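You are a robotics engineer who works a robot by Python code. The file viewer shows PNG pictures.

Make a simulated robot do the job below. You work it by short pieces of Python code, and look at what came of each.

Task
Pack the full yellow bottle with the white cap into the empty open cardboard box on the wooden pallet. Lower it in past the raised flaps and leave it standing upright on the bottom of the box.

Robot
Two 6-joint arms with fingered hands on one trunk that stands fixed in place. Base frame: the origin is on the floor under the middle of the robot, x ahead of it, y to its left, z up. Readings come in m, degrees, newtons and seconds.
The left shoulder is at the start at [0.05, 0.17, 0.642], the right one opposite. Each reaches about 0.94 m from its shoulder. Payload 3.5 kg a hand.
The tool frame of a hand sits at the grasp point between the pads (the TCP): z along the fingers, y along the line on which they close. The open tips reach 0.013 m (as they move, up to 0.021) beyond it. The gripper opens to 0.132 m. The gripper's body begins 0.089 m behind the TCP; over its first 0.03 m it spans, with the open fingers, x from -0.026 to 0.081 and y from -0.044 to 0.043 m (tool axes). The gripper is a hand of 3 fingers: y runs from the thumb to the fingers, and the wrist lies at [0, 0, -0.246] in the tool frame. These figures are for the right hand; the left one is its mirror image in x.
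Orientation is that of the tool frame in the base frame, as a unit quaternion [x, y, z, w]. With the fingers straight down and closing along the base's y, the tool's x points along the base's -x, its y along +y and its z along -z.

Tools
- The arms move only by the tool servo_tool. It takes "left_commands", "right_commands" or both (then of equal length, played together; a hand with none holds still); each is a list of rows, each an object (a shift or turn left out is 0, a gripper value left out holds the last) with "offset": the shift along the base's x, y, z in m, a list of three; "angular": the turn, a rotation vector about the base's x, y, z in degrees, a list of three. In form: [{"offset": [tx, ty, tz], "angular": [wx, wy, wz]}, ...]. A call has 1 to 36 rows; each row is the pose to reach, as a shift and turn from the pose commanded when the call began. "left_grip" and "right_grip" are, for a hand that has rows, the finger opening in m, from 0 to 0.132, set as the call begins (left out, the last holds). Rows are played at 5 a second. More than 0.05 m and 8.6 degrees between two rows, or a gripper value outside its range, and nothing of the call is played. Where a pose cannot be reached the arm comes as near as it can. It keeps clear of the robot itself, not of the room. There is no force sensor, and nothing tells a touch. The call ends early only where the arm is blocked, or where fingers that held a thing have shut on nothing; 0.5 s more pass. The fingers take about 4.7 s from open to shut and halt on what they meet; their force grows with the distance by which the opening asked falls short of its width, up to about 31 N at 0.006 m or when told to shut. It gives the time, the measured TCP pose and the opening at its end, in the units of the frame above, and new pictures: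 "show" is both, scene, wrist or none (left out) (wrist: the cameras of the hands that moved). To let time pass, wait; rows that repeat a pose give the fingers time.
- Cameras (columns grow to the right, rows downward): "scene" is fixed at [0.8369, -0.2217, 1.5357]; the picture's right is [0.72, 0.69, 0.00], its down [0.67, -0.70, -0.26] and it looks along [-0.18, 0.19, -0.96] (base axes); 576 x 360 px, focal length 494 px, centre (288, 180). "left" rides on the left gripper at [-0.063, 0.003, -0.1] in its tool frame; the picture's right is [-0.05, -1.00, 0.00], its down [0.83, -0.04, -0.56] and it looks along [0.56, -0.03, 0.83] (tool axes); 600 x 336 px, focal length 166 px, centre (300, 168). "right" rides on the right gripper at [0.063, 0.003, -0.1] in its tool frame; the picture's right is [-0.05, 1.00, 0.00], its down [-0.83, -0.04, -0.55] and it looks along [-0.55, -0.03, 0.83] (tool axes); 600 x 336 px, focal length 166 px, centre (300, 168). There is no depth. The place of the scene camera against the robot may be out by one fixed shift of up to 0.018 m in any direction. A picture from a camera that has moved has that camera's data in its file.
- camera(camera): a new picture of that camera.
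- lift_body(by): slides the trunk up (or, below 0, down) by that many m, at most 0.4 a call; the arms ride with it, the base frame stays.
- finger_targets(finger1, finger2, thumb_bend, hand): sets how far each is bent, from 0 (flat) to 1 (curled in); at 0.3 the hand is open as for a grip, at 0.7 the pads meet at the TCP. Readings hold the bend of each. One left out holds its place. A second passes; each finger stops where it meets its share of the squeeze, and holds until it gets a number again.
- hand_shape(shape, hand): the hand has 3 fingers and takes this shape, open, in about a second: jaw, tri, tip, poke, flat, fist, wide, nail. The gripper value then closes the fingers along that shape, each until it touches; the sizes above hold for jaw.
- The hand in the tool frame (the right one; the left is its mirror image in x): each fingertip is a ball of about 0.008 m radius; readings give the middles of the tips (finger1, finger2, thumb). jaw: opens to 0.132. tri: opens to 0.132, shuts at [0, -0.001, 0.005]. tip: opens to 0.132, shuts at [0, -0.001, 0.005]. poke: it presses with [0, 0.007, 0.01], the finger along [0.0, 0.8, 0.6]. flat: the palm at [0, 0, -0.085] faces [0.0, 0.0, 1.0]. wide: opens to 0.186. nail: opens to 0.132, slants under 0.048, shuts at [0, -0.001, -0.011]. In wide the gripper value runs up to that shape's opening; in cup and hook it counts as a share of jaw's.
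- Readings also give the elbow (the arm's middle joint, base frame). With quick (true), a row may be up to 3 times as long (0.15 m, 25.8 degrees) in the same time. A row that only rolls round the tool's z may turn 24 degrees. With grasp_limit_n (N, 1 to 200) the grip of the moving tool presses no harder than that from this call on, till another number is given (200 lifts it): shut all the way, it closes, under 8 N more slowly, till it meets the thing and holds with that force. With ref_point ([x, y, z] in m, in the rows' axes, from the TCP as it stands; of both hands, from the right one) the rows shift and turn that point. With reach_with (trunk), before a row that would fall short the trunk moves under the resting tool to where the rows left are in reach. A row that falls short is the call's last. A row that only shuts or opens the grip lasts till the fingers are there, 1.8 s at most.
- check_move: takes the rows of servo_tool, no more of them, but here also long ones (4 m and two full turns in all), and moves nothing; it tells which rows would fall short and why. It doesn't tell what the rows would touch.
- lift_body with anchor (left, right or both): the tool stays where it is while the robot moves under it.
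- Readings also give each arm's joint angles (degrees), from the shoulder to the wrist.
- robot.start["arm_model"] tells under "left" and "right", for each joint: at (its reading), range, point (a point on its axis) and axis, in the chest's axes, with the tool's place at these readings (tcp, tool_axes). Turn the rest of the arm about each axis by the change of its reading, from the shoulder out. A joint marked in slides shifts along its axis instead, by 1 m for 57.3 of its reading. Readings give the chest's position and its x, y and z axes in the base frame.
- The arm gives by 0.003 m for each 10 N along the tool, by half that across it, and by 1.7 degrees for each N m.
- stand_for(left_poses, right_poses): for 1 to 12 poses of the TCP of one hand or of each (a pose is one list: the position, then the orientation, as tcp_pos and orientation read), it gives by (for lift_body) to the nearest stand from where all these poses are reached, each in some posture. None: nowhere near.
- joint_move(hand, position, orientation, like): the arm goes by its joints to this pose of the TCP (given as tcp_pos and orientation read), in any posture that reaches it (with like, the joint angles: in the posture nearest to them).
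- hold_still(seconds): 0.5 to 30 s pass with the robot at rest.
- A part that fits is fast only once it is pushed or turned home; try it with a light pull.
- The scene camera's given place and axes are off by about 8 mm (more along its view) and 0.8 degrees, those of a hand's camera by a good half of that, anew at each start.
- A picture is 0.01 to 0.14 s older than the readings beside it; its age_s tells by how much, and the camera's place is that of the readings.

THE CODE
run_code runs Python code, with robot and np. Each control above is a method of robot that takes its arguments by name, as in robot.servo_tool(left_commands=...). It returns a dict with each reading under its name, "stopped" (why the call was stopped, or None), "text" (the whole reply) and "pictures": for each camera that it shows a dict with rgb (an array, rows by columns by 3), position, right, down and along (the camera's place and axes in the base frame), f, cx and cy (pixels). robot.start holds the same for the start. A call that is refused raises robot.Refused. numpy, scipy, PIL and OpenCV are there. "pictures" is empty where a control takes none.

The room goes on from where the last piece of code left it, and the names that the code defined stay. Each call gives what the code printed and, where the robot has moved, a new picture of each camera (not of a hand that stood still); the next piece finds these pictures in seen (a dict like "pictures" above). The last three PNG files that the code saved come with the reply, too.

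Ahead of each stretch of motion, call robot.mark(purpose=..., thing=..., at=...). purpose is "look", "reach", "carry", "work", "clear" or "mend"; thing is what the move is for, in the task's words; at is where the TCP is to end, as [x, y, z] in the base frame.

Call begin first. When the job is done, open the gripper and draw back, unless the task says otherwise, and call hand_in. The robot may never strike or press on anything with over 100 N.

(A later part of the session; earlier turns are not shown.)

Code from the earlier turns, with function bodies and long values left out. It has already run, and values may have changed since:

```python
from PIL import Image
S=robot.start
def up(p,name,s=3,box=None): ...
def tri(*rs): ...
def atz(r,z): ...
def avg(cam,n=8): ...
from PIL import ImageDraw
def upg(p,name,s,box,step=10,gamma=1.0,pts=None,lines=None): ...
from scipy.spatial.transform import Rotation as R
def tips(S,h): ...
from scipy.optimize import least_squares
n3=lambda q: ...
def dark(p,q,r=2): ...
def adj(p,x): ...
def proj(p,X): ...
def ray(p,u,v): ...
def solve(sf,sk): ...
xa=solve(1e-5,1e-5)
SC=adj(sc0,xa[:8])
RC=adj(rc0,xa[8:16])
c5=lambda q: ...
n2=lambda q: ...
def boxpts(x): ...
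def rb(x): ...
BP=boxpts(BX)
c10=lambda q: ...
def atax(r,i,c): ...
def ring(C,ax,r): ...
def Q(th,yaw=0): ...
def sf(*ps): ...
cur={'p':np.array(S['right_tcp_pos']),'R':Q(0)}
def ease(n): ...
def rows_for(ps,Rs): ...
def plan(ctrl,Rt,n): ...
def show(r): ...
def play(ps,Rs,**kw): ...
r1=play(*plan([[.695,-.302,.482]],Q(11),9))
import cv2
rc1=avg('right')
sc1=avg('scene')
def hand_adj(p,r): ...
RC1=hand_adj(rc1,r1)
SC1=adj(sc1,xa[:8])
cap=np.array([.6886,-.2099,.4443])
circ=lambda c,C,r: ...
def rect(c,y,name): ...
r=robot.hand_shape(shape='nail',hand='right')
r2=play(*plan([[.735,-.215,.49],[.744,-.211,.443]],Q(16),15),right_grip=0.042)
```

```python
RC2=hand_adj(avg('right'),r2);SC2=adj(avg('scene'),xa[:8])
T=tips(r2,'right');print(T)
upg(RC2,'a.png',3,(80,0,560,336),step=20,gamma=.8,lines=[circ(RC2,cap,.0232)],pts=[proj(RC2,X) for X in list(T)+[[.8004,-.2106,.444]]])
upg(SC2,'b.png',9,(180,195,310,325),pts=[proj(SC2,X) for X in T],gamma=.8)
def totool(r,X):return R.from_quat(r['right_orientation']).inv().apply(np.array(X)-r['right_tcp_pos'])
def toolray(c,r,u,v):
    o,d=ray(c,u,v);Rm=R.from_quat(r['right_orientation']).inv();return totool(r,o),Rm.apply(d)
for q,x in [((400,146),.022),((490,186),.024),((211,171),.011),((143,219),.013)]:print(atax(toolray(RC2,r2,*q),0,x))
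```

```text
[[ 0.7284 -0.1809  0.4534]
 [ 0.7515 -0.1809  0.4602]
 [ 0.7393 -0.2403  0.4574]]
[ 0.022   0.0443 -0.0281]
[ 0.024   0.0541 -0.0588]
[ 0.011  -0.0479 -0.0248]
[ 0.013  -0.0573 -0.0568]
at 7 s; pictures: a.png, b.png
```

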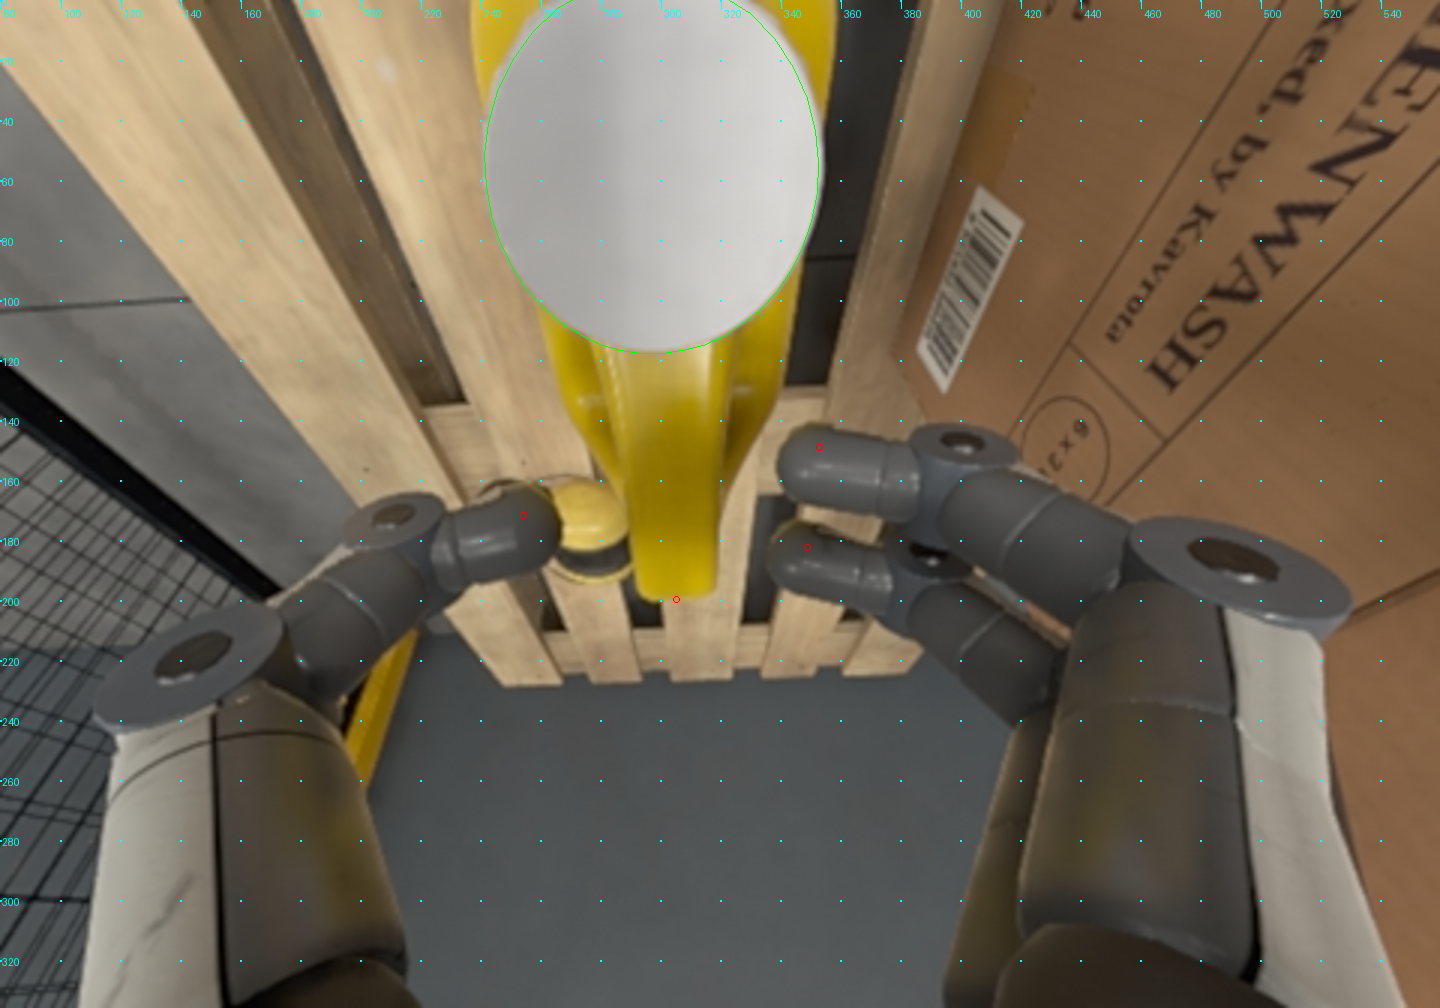

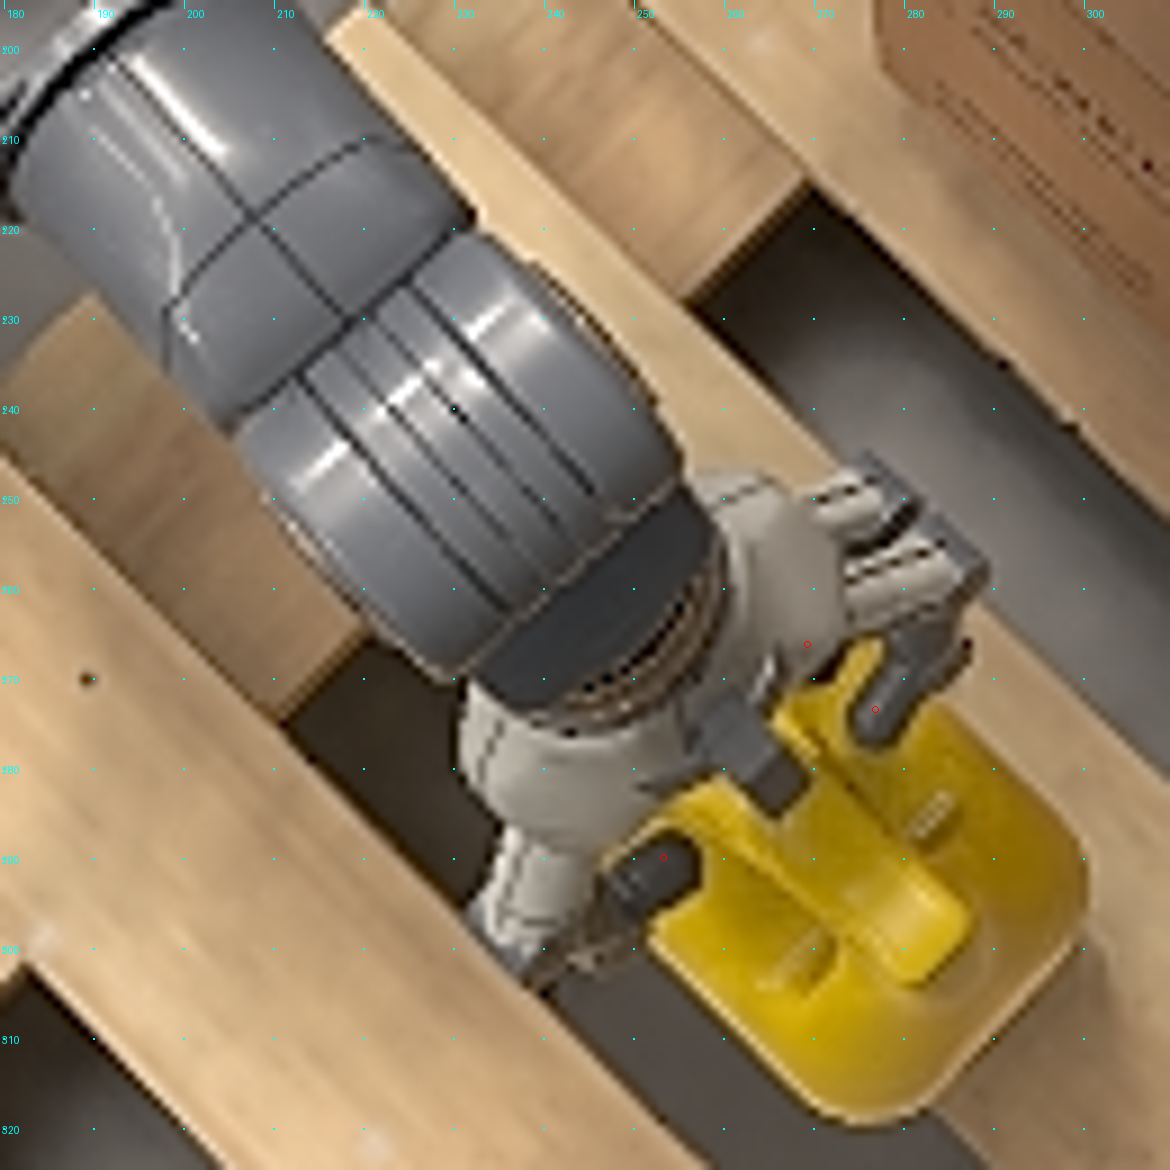

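```python
robot.mark(purpose='reach',thing='yellow bottle with the white cap',at=[0.758,-0.21,0.382])
r3=play(*plan([[.7590,-.2110,.3795]],Q(14),6))
print(tips(r3,'right'))
RC3=hand_adj(avg('right',4),r3);SC3=adj(avg('scene'),xa[:8])
upg(SC3,'b.png',9,(180,195,310,325),pts=[proj(SC3,X) for X in list(tips(r3,'right'))+[[.8004,-.2106,.444]]],gamma=.8)
```

```text
stopped None
time 8.9
right_tcp_pos [0.7573, -0.2105, 0.3833]
right_orientation [0.0, 0.992, 0.0, 0.123]
right_opening 0.0404
right_bend [0.62, 0.62, 0.42]
right_fingertips [[0.0125, 0.0289, -0.0109], [-0.0116, 0.029, -0.0111], [0.0007, -0.0304, -0.0118]]
right_joint angles [3.5, 88.4, 0.0, 13.1, 0.8, -74.2, -93.6]
left_tcp_pos [0.5317, 0.2139, 0.5215]
chest position [0.001, 0.0002, 0.6397]
chest axes [[1.0, 0.0, -0.001], [0.0, 1.0, 0.0], [0.001, 0.0, 1.0]]
tool rot [  0.     -14.1363   0.    ] cmd [ 0.759  -0.211   0.3795]
[[ 0.7425 -0.1816  0.3908]
 [ 0.7658 -0.1815  0.3969]
 [ 0.7537 -0.2409  0.3946]]
at 9 s; pictures: scene, right, b.png
```

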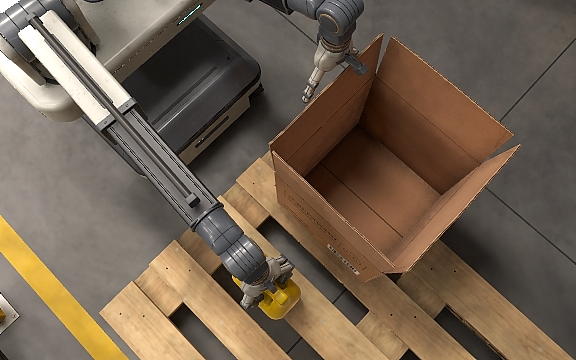

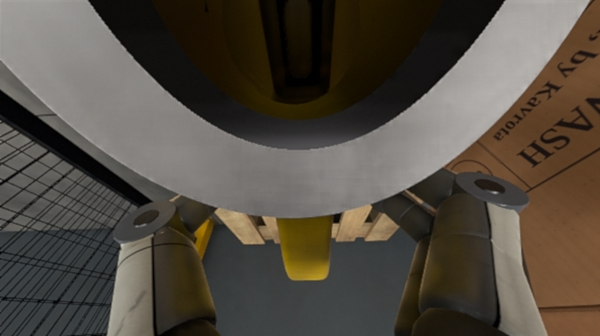

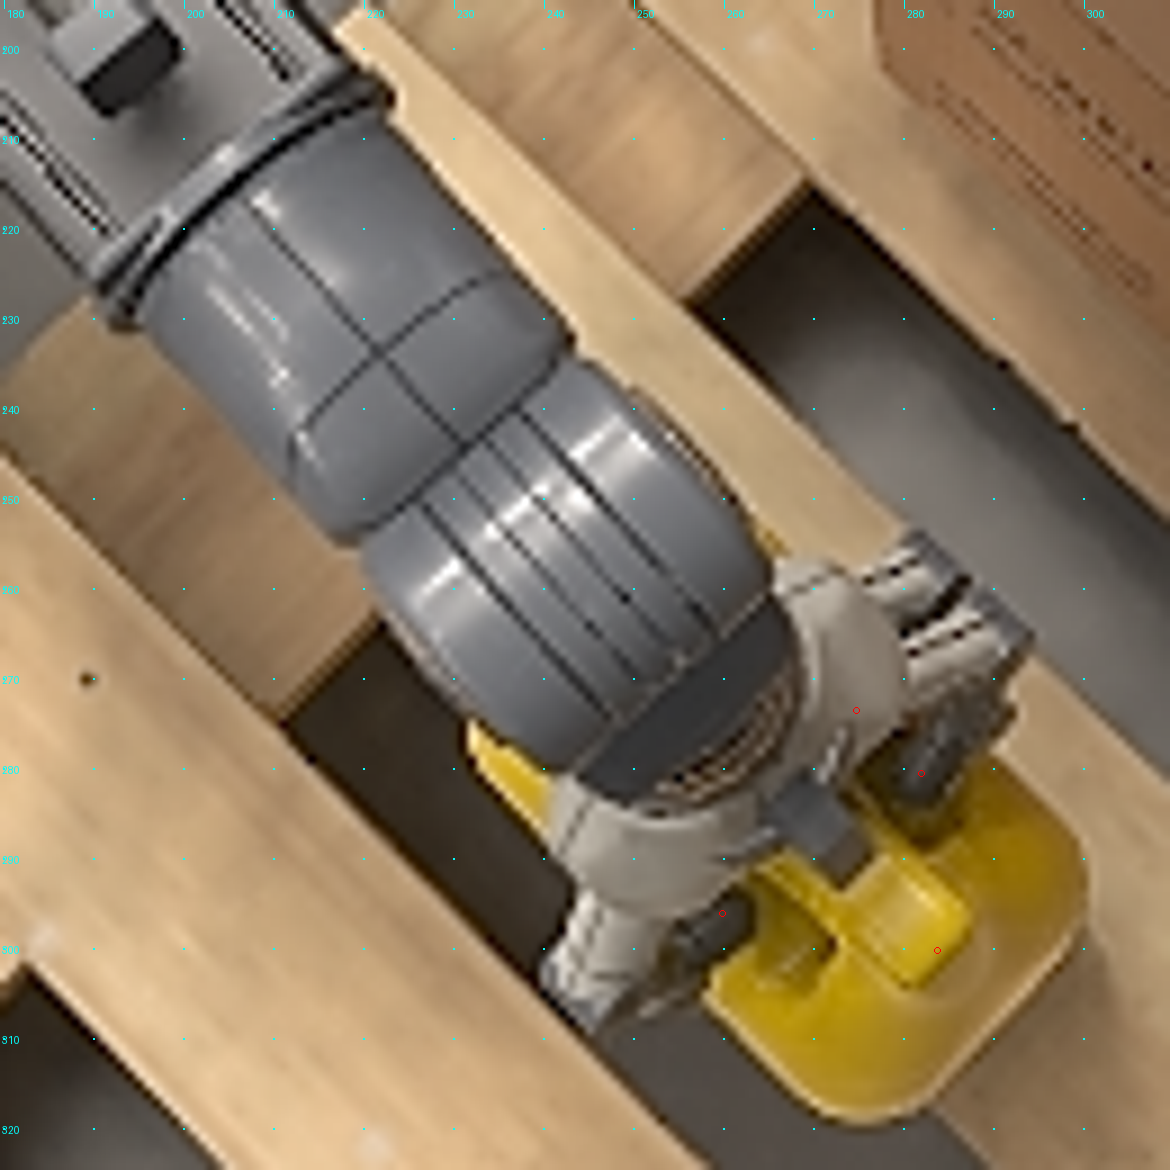

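```python
p=np.array([.7612,-.2110,.3782])
r4=play([p]*5,[Q(14)]*5,right_grip=0.0)
print(tips(r4,'right'))
RC4=hand_adj(avg('right',4),r4);SC4=adj(avg('scene'),xa[:8])
upg(SC4,'b.png',9,(180,195,310,325),pts=[proj(SC4,X) for X in list(tips(r4,'right'))+[[.8004,-.2106,.444]]],gamma=.8)
```

```text
stopped None
time 10.7
right_tcp_pos [0.7595, -0.2104, 0.3804]
right_orientation [0.0, 0.992, 0.0, 0.123]
right_opening 0.0127
right_bend [0.73, 0.72, 0.56]
right_fingertips [[0.0118, 0.012, -0.0106], [-0.0121, 0.0134, -0.0101], [0.0006, -0.0168, -0.0119]]
right_joint angles [3.5, 88.2, 0.0, 13.2, 0.8, -74.0, -93.6]
left_tcp_pos [0.5317, 0.2139, 0.5216]
chest position [0.0011, 0.0002, 0.6397]
chest axes [[1.0, 0.0, -0.001], [0.0, 1.0, 0.0], [0.001, 0.0, 1.0]]
tool rot [  0.     -14.1363   0.    ] cmd [ 0.7612 -0.211   0.3782]
[[ 0.7455 -0.1984  0.3878]
 [ 0.7688 -0.197   0.3931]
 [ 0.756  -0.2272  0.3918]]
at 11 s; pictures: scene, right, b.png
```

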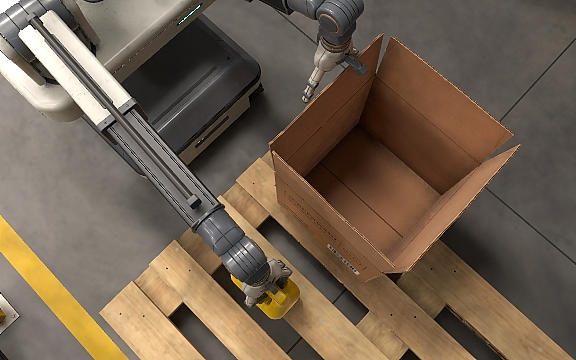

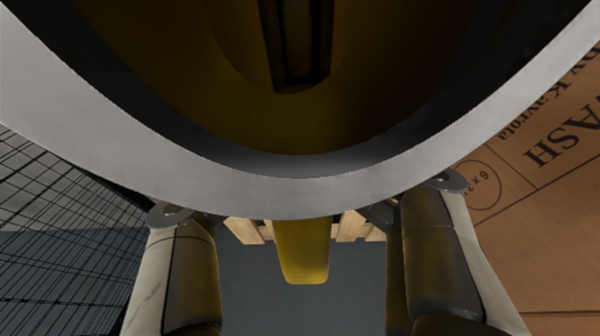

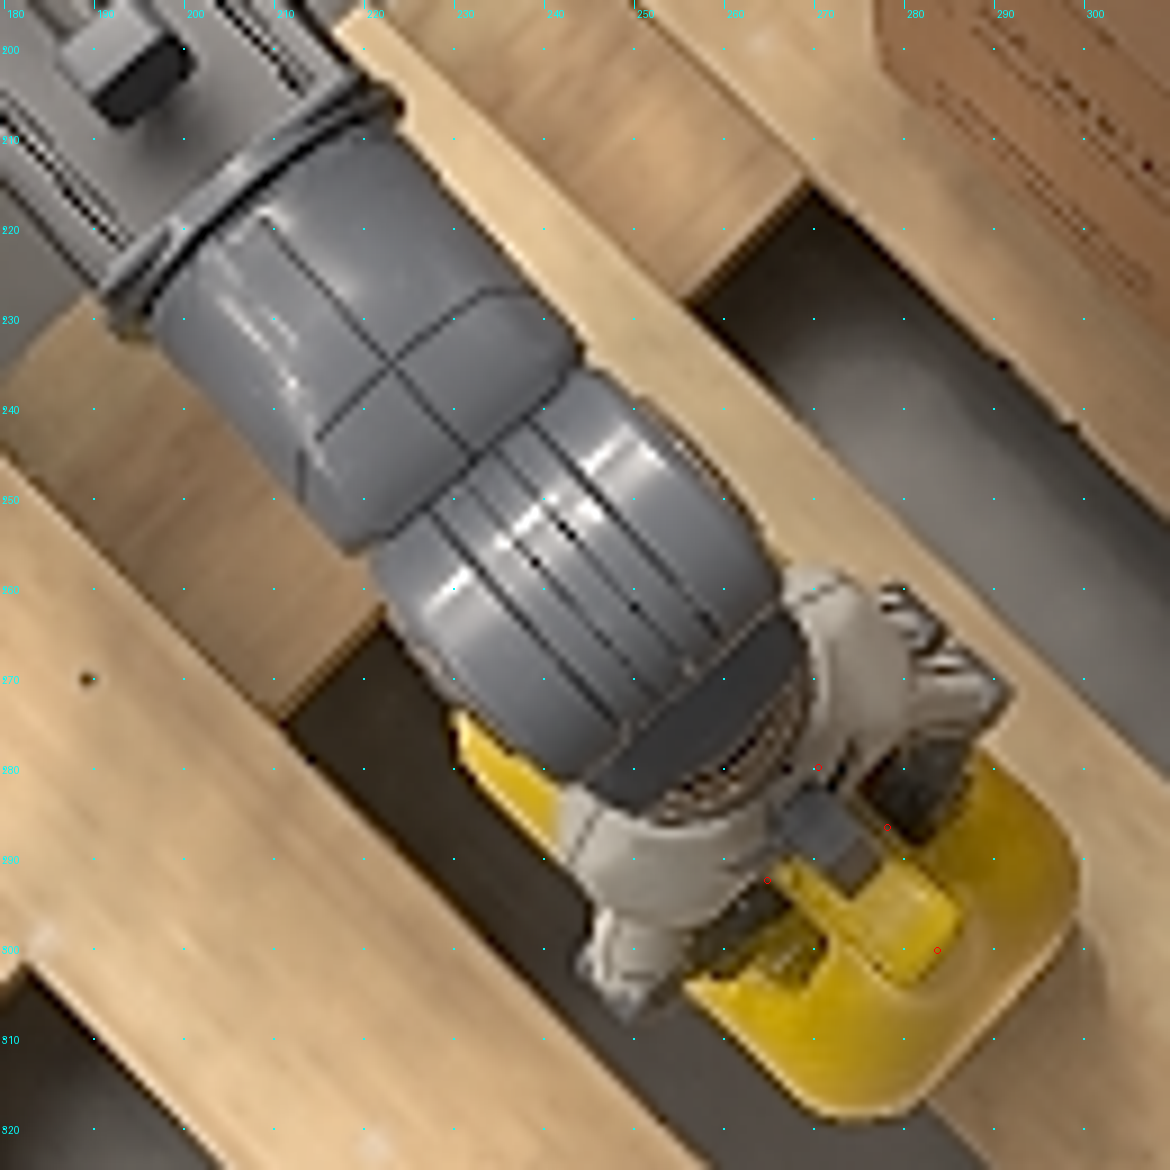

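```python
robot.mark(purpose='carry',thing='yellow bottle with the white cap',at=[0.72,0.07,0.39])
r5=play(*plan([cur['p']+[0,0,.05]],Q(14),7))
print(tips(r5,'right'),r5['right_elbow'])
RC5=hand_adj(avg('right',4),r5);SC5=adj(avg('scene'),xa[:8])
upg(SC5,'b.png',9,(180,195,320,335),pts=[proj(SC5,X) for X in list(tips(r5,'right'))],gamma=.8)
show(robot.camera(camera='right'))
```

```text
stopped None
time 12.9
right_tcp_pos [0.7602, -0.2109, 0.4301]
right_orientation [0.0, 0.992, 0.0, 0.123]
right_opening 0.0
right_bend [0.79, 0.79, 0.89]
right_fingertips [[0.0119, -0.0002, -0.0128], [-0.0118, -0.0015, -0.0132], [0.0001, -0.0032, -0.0147]]
right_joint angles [3.6, 92.6, 0.0, 13.3, 0.8, -78.4, -93.5]
left_tcp_pos [0.5317, 0.2139, 0.5215]
chest position [0.0012, 0.0002, 0.6397]
chest axes [[1.0, 0.0, -0.0012], [0.0, 1.0, 0.0], [0.0012, 0.0, 1.0]]
tool rot [  0.     -14.1363   0.    ] cmd [ 0.7612 -0.211   0.4282]
[[ 0.7455 -0.2111  0.4396]
 [ 0.7684 -0.2124  0.4458]
 [ 0.7565 -0.2141  0.4443]] [0.6007, -0.205, 0.6685]
stopped None
time None
right_tcp_pos None
right_orientation None
right_opening None
right_bend None
right_fingertips None
right_joint angles None
left_tcp_pos None
chest position None
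chest axes None
Traceback (most recent call last):
  File "code15", line 7, in <module>
    show(robot.camera(camera='right'))
    ~~~~^^^^^^^^^^^^^^^^^^^^^^^^^^^^^^
  File "code8", line 17, in show
    print('tool rot',(R.from_quat(r['right_orientation'])*Q(0).inv()).as_rotvec(degrees=True),'cmd',cur['p'])
                                  ~^^^^^^^^^^^^^^^^^^^^^
KeyError: 'right_orientation'
at 13 s; pictures: scene, right, b.png
```

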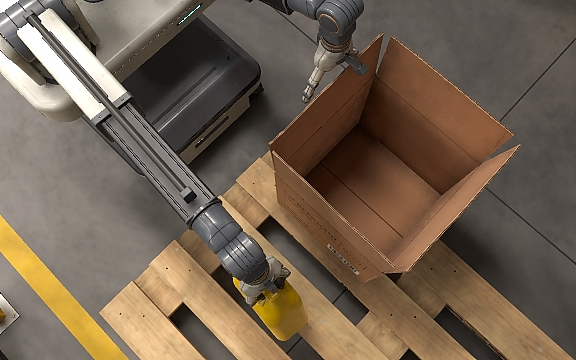

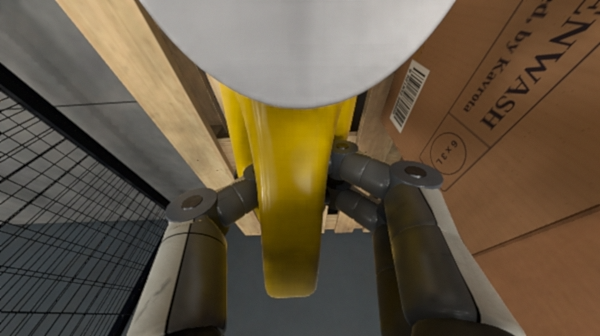

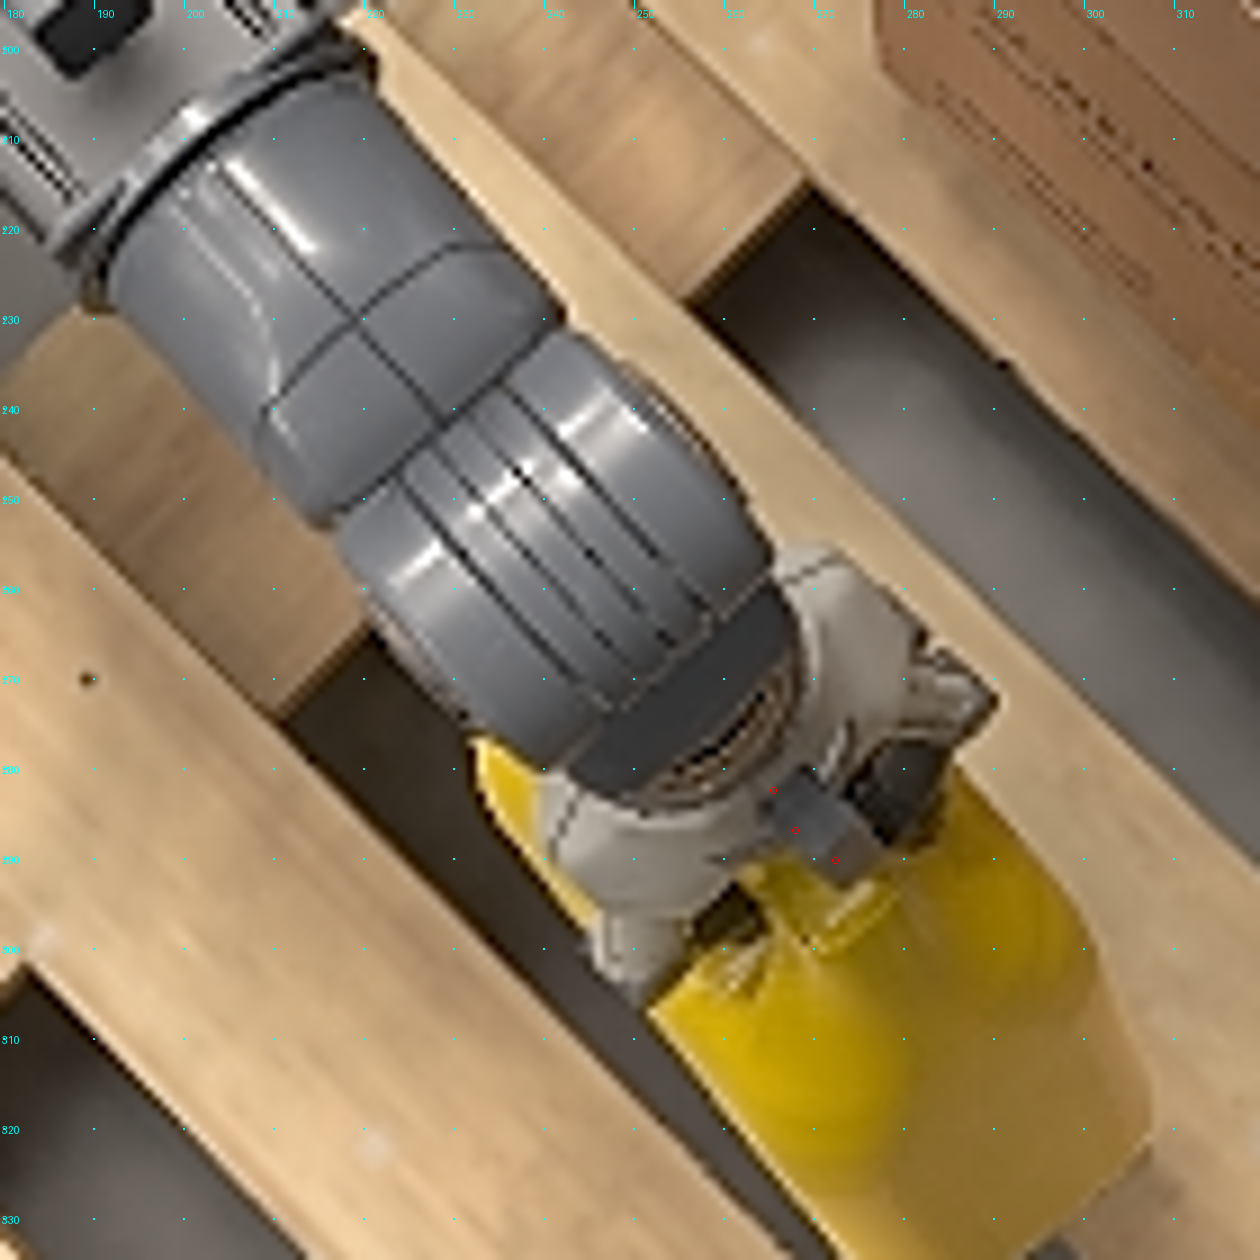

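```python
RC5b=hand_adj(avg('right',4),r5);SC5b=adj(avg('scene'),xa[:8])
print('change',np.abs(RC5b['rgb']-RC5['rgb']).mean(),np.abs(SC5b['rgb']-SC5['rgb'])[280:350,240:320].mean())
upg(SC5b,'a.png',11,(220,250,330,355),step=5,gamma=1.)
upg(RC5b,'b.png',4,(120,0,480,336),step=10,gamma=.8)
```

```text
change 0.6453426752645502 0.31164434523809526
at 13 s; pictures: a.png, b.png
```

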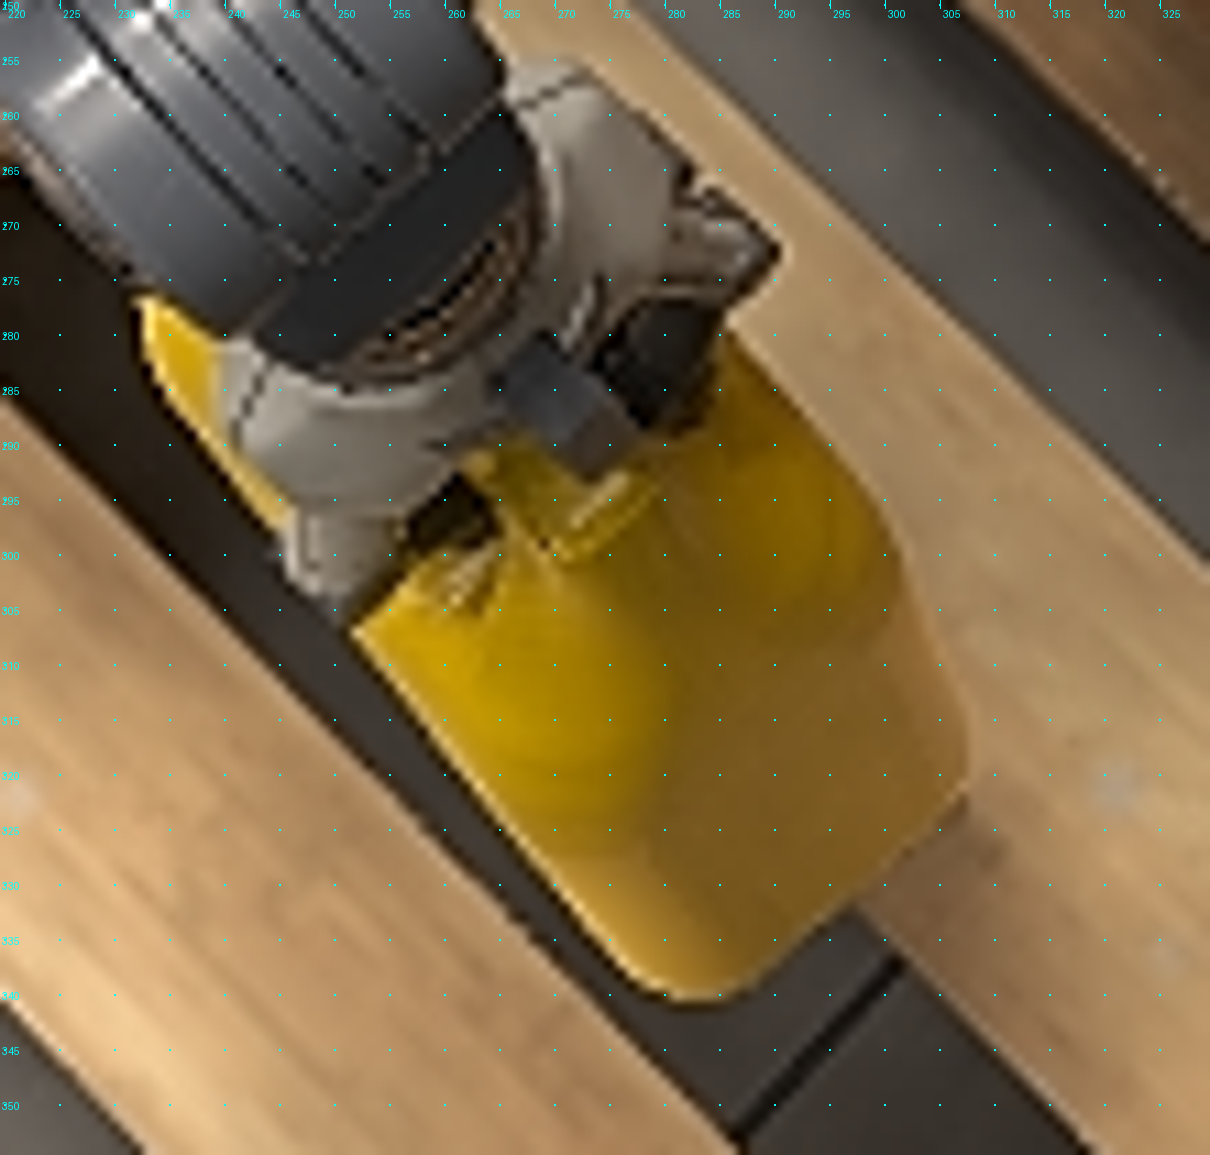

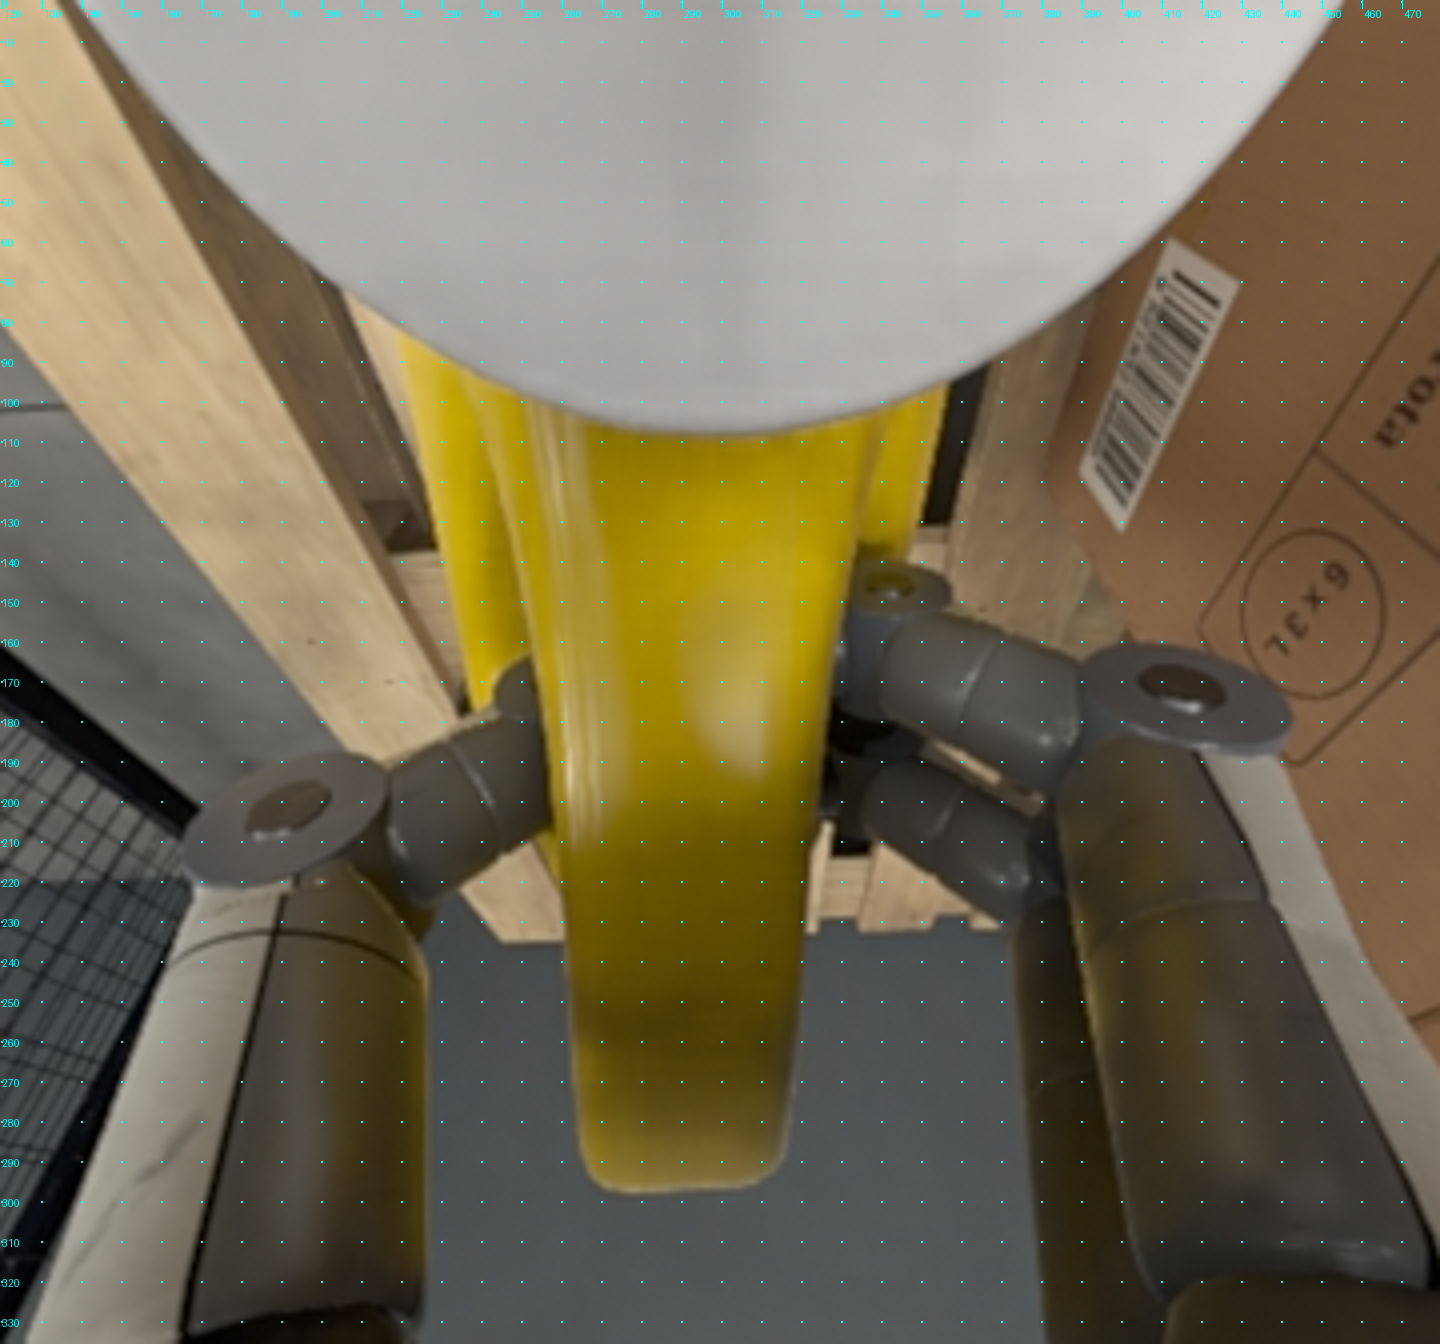

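```python
from scipy.spatial import ConvexHull
def body(b):
    x0,x1,yc,w,r,zt=b;P=[]
    for z,ins in((.144,.005),(.150,0),(zt,0)):
        for cx,cy,a0 in((x1-r,yc+w-r,0),(x0+r,yc+w-r,90),(x0+r,yc-w+r,180),(x1-r,yc-w+r,270)):
            for a in np.radians(np.linspace(a0,a0+90,9)):P.append([cx+(r-ins)*np.cos(a),cy+(r-ins)*np.sin(a),z])
    return np.array(P)
def sil(c,P,qs):
    E=ConvexHull(proj(c,P)).equations;return (np.array(qs)@E[:,:2].T+E[:,2]).max(1)
def hull(c,P):
    u=proj(c,P);v=ConvexHull(u).vertices;return [tuple(u[i]) for i in list(v)+[v[0]]]
b7=lambda q:(300+q[0]/7-.5,135+q[1]/7-.5)
o0=[(SC,[c10(q) for q in[(200,460),(540,820),(490,180),(830,520),(190,335),(345,180),(700,820),(840,655),(610,853),(862,590),(420,145),(168,400)]]),(RC,[b7(q) for q in[(200,128),(350,124),(165,148),(420,195),(500,335),(153,190),(146,380)]]),(RC1,[(335,28),(360,26),(323,33),(319.5,50),(318.3,100),(380,31.5),(395,37)])]
o=least_squares(lambda b:np.concatenate([sil(c,body(b),q) for c,q in o0]),[.66,.823,-.21,.049,.025,.34],x_scale=.01);JB=o.x;print(JB,np.round(o.fun,1))
BODY=body(JB);PIV=np.array([.76,-.2103,.40]);HE=np.array([.7995,-.2103,.4432]);CAP=np.array([.6883,-.2098,.4446])
def jt(x,P):return R.from_rotvec(x[3:]).apply(np.array(P)-PIV)+x[:3]
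def fitjug(x0,sils,pts,capobs):
    def f(x):
        r=[sil(c,jt(x,BODY),q) for c,q in sils]+[(proj(c,jt(x,X))-q)*w for c,X,q,w in pts]
        for c,qs in capobs:
            n=R.from_rotvec(x[3:]).apply([0,0,1]);C=jt(x,CAP)
            for q in qs:
                o,d=ray(c,*q);X=o+d*((C-o)@n)/(d@n);r.append([(np.linalg.norm(X-C)-.0234)/.001])
        return np.concatenate(r)
    o=least_squares(f,x0,x_scale=.01);x=o.x;B=jt(x,BODY)
    print('piv',x[:3],'rot',np.degrees(x[3:]),'min',B.min(0),'max',B.max(0),'\n',np.round(o.fun,1));return x
capq=[(134,0),(160,31),(200,68),(250,99),(298,108),(350,97),(400,66),(440,22),(455,0)]
J5=fitjug([.75,-.21,.45,0,-.25,0],[(SC5b,[(290,337.5),(305,324),(235,287),(252,308),(273,334),(287,281),(298,294),(306,312),(232,279),(283,341),(307.7,318)])],[(SC5b,HE,(274.5,298),.6),(RC5b,HE,(290,297),.3)],[(RC5b,capq)])
print('tips in jug frame',R.from_rotvec(J5[3:]).inv().apply(tips(r5,'right')-J5[:3])+PIV)
print('centre',jt(J5,[[.742,-.21,.25],[.742,-.21,.28]]))
upg(SC5b,'a.png',9,(220,250,330,355),step=5,lines=[hull(SC5b,jt(J5,BODY))],pts=[proj(SC5b,jt(J5,HE))])
```

```text
[ 0.656   0.8203 -0.2105  0.049   0.0201  0.3186] [-0.5  0.7 -0.  -0.6  0.4  0.1  0.5 -0.3  0.2 -0.4 -0.3 -0.1 -0.8 -1.3
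 -0.6  0.3  0.4  0.2  0.7 -0.2 -0.1 -0.4 -0.1  0.   0.5  0.3]
piv [ 0.7526 -0.2179  0.4491] rot [ -3.2681 -13.9637  -5.791 ] min [ 0.6684 -0.2876  0.1756] max [ 0.8734 -0.1672  0.3863] 
 [ 0.1 -0.1  0.7  0.4  0.2  0.6  0.5 -0.1 -0.3 -0.2 -0.2 -0.6 -1.7  0.1
 -0.5  0.  -0.1 -0.3 -0.1 -0.1 -0.2  0.1  0.  -0.1]
tips in jug frame [[ 0.7502 -0.2039  0.3929]
 [ 0.7739 -0.203   0.3934]
 [ 0.7622 -0.2059  0.3947]]
centre [[ 0.771  -0.2262  0.2994]
 [ 0.7638 -0.2242  0.3285]]
at 13 s; pictures: a.png
```

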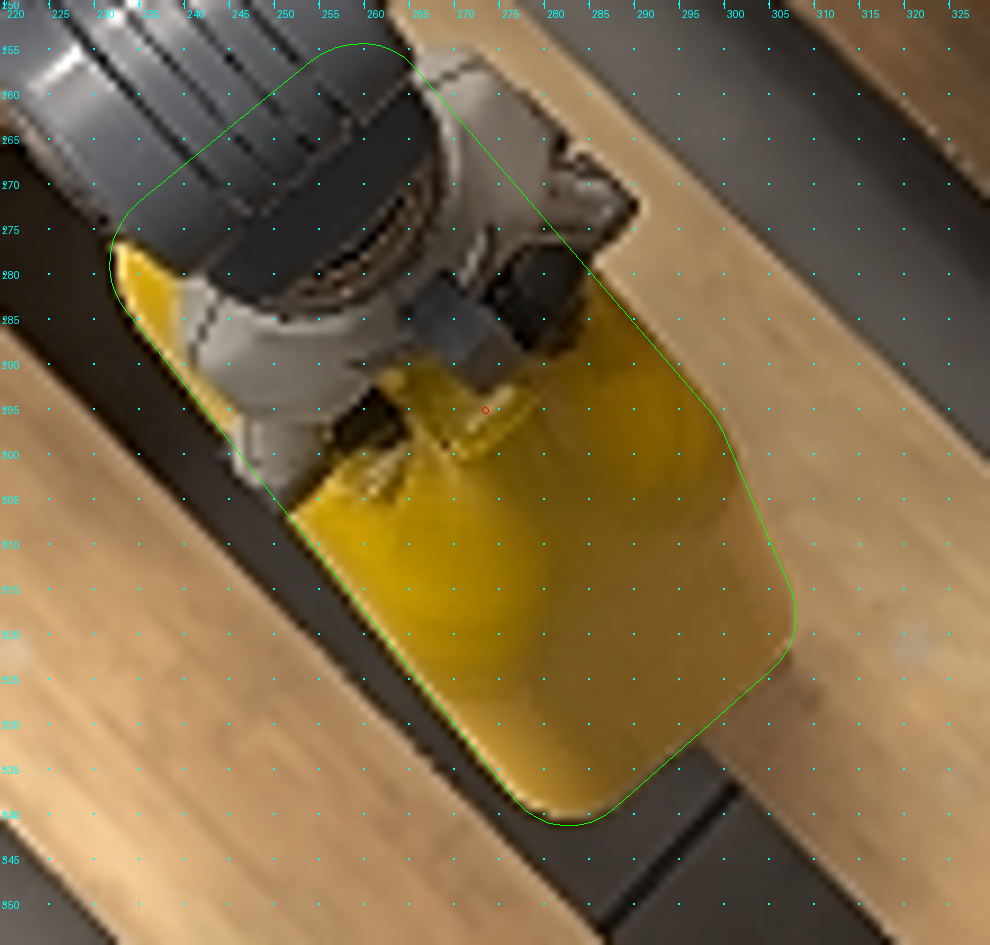

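```python
robot.mark(purpose='carry',thing='yellow bottle with the white cap',at=[0.675,0.065,0.39])
r6=robot.lift_body(by=0.34)
cur['p']=cur['p']+[0,0,r6['chest position'][2]-r5['chest position'][2]]
show(r6)
RC6=hand_adj(avg('right',4),r6);SC6=adj(avg('scene'),xa[:8]);lc6=avg('left')
upg(lc6,'a.png',3,(0,0,600,336),step=20,gamma=.8,pts=[proj(lc6,X) for k,X in BP.items() if (X-lc6['position'])@lc6['along']>.02])
```

```text
stopped None
time 17.6
right_tcp_pos [0.761, -0.2111, 0.77]
right_orientation [0.0, 0.992, 0.0, 0.123]
right_opening 0.0
right_bend [0.79, 0.79, 0.88]
right_fingertips [[0.0118, -0.0024, -0.0126], [-0.0122, -0.0017, -0.0126], [0.0006, -0.0011, -0.0142]]
right_joint angles [3.6, 92.6, 0.0, 13.3, 0.8, -78.4, -93.6]
left_tcp_pos [0.531, 0.2123, 0.859]
chest position [0.0008, -0.0003, 0.981]
chest axes [[1.0, 0.0, -0.0012], [0.0, 1.0, 0.0], [0.0012, 0.0, 1.0]]
tool rot [  0.     -14.1363   0.    ] cmd [ 0.7612 -0.211   0.7695]
at 18 s; pictures: scene, right, left, a.png
```

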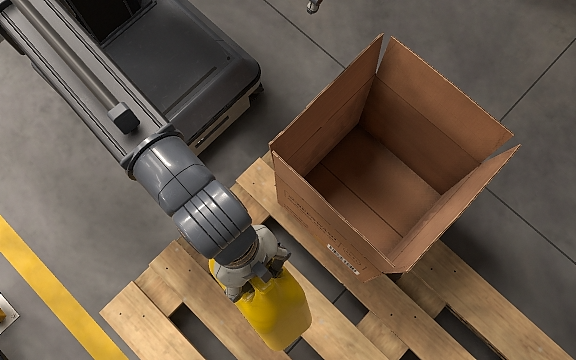

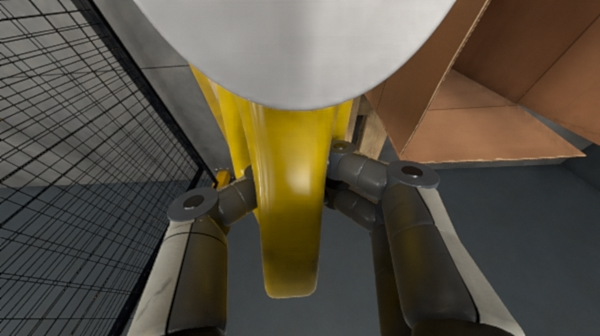

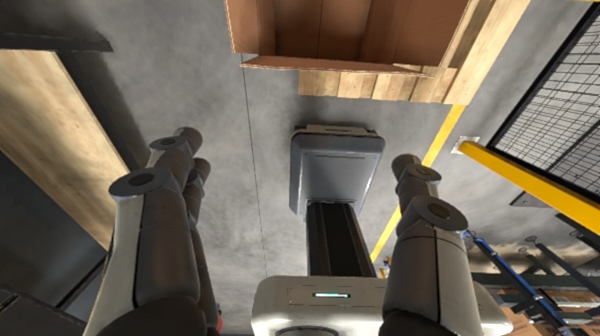

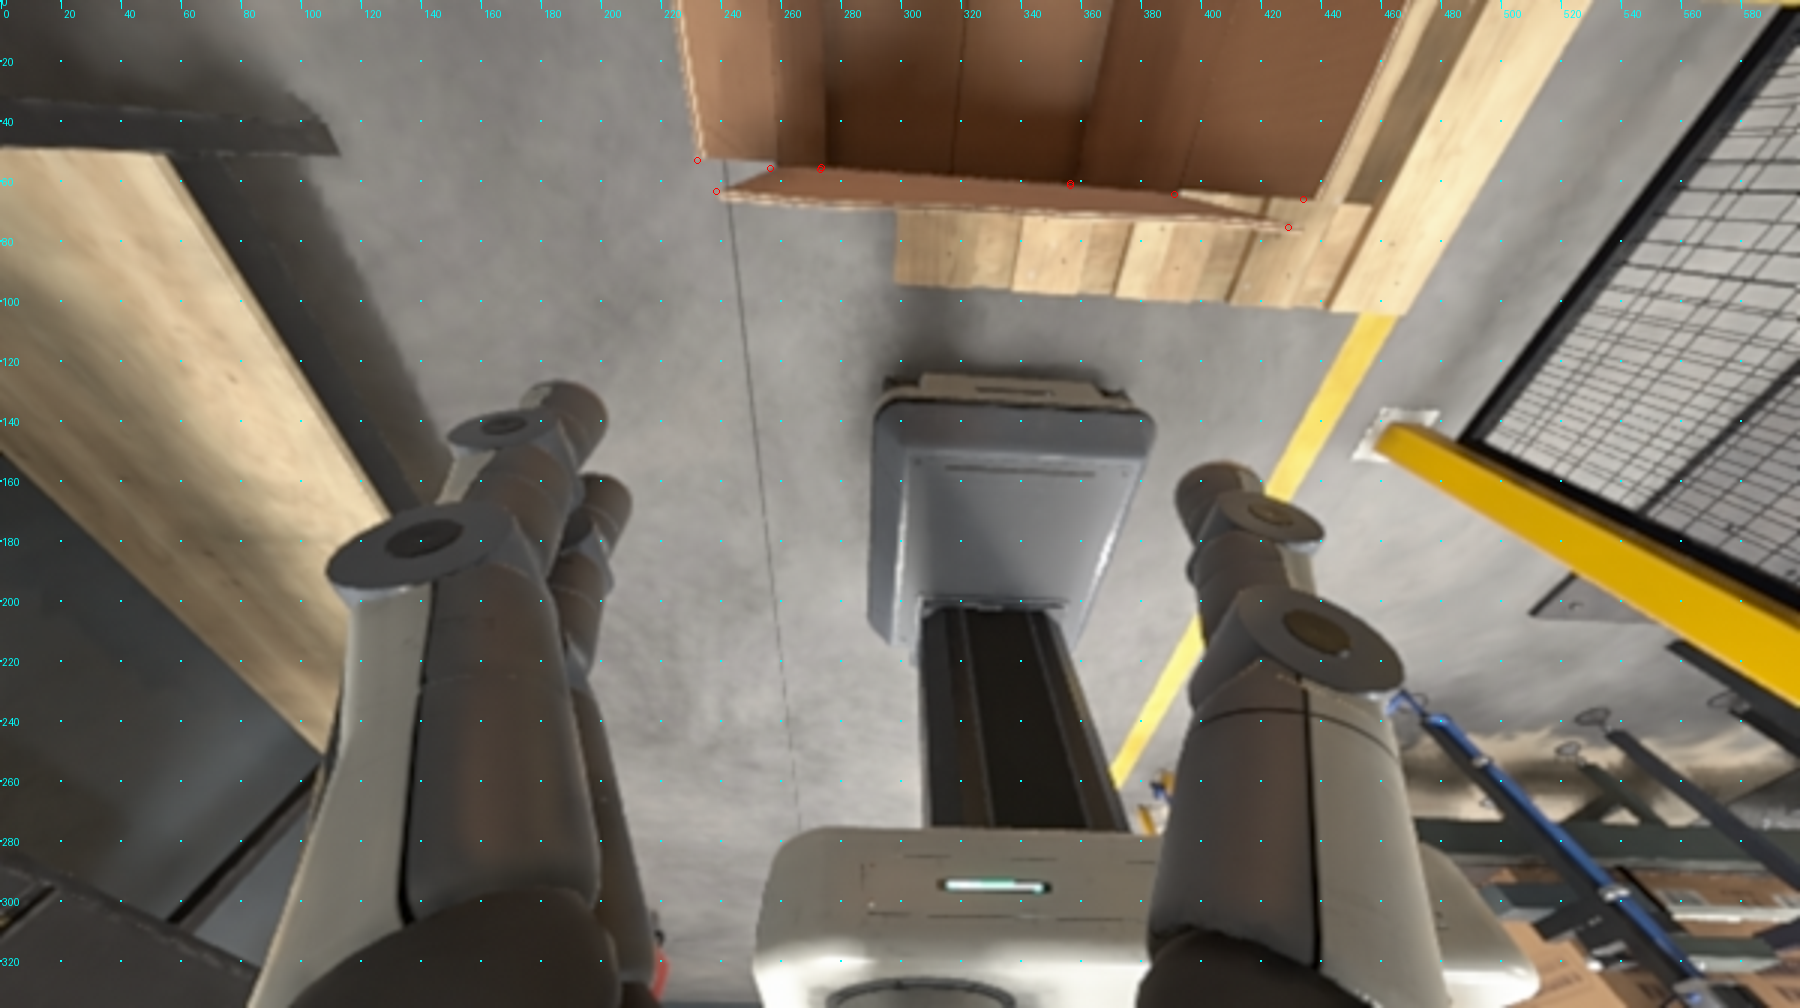

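```python
upg(lc6,'a.png',6,(220,20,480,115),step=10,gamma=.9)
Sh=np.array(r6['chest position'])+[.0495,-.1699,.0008];E=np.array(r6['right_elbow'])
W=np.array(r6['right_tcp_pos'])+R.from_quat(r6['right_orientation']).apply([0,0,-.246]);print(Sh,E,W,np.linalg.norm(W-Sh),np.linalg.norm(W-E))
ax=(W-Sh)/np.linalg.norm(W-Sh)
def frame(ax):
    a=np.cross([0,0,1.],ax);a/=np.linalg.norm(a);return a,np.cross(ax,a)
def ring(c,C,ax,r):
    a,b=frame(ax);return [tuple(proj(c,C+r*(a*np.cos(t)+b*np.sin(t)))) for t in np.linspace(0,2*np.pi,40)]
def sq(c,C,ax,w,h):
    a,b=frame(ax);return [tuple(proj(c,C+a*i*w+b*j*h)) for i,j in[(1,1),(1,-1),(-1,-1),(-1,1),(1,1)]]
upg(SC6,'b.png',7,(70,80,260,270),gamma=.7,lines=[ring(SC6,W-ax*.07,ax,.034),sq(SC6,W-ax*.1,ax,.035,.035),sq(SC6,W-ax*.16,ax,.03,.03)],pts=[proj(SC6,W)])
upg(SC6,'c.png',10,(200,240,325,360),step=5,gamma=1.)
```

```text
[ 0.0503 -0.1702  0.9818] [ 0.6009 -0.2045  1.0029] [ 0.7009 -0.2111  1.0086] 0.652452542634309 0.10039630170269341
at 18 s; pictures: a.png, b.png, c.png
```

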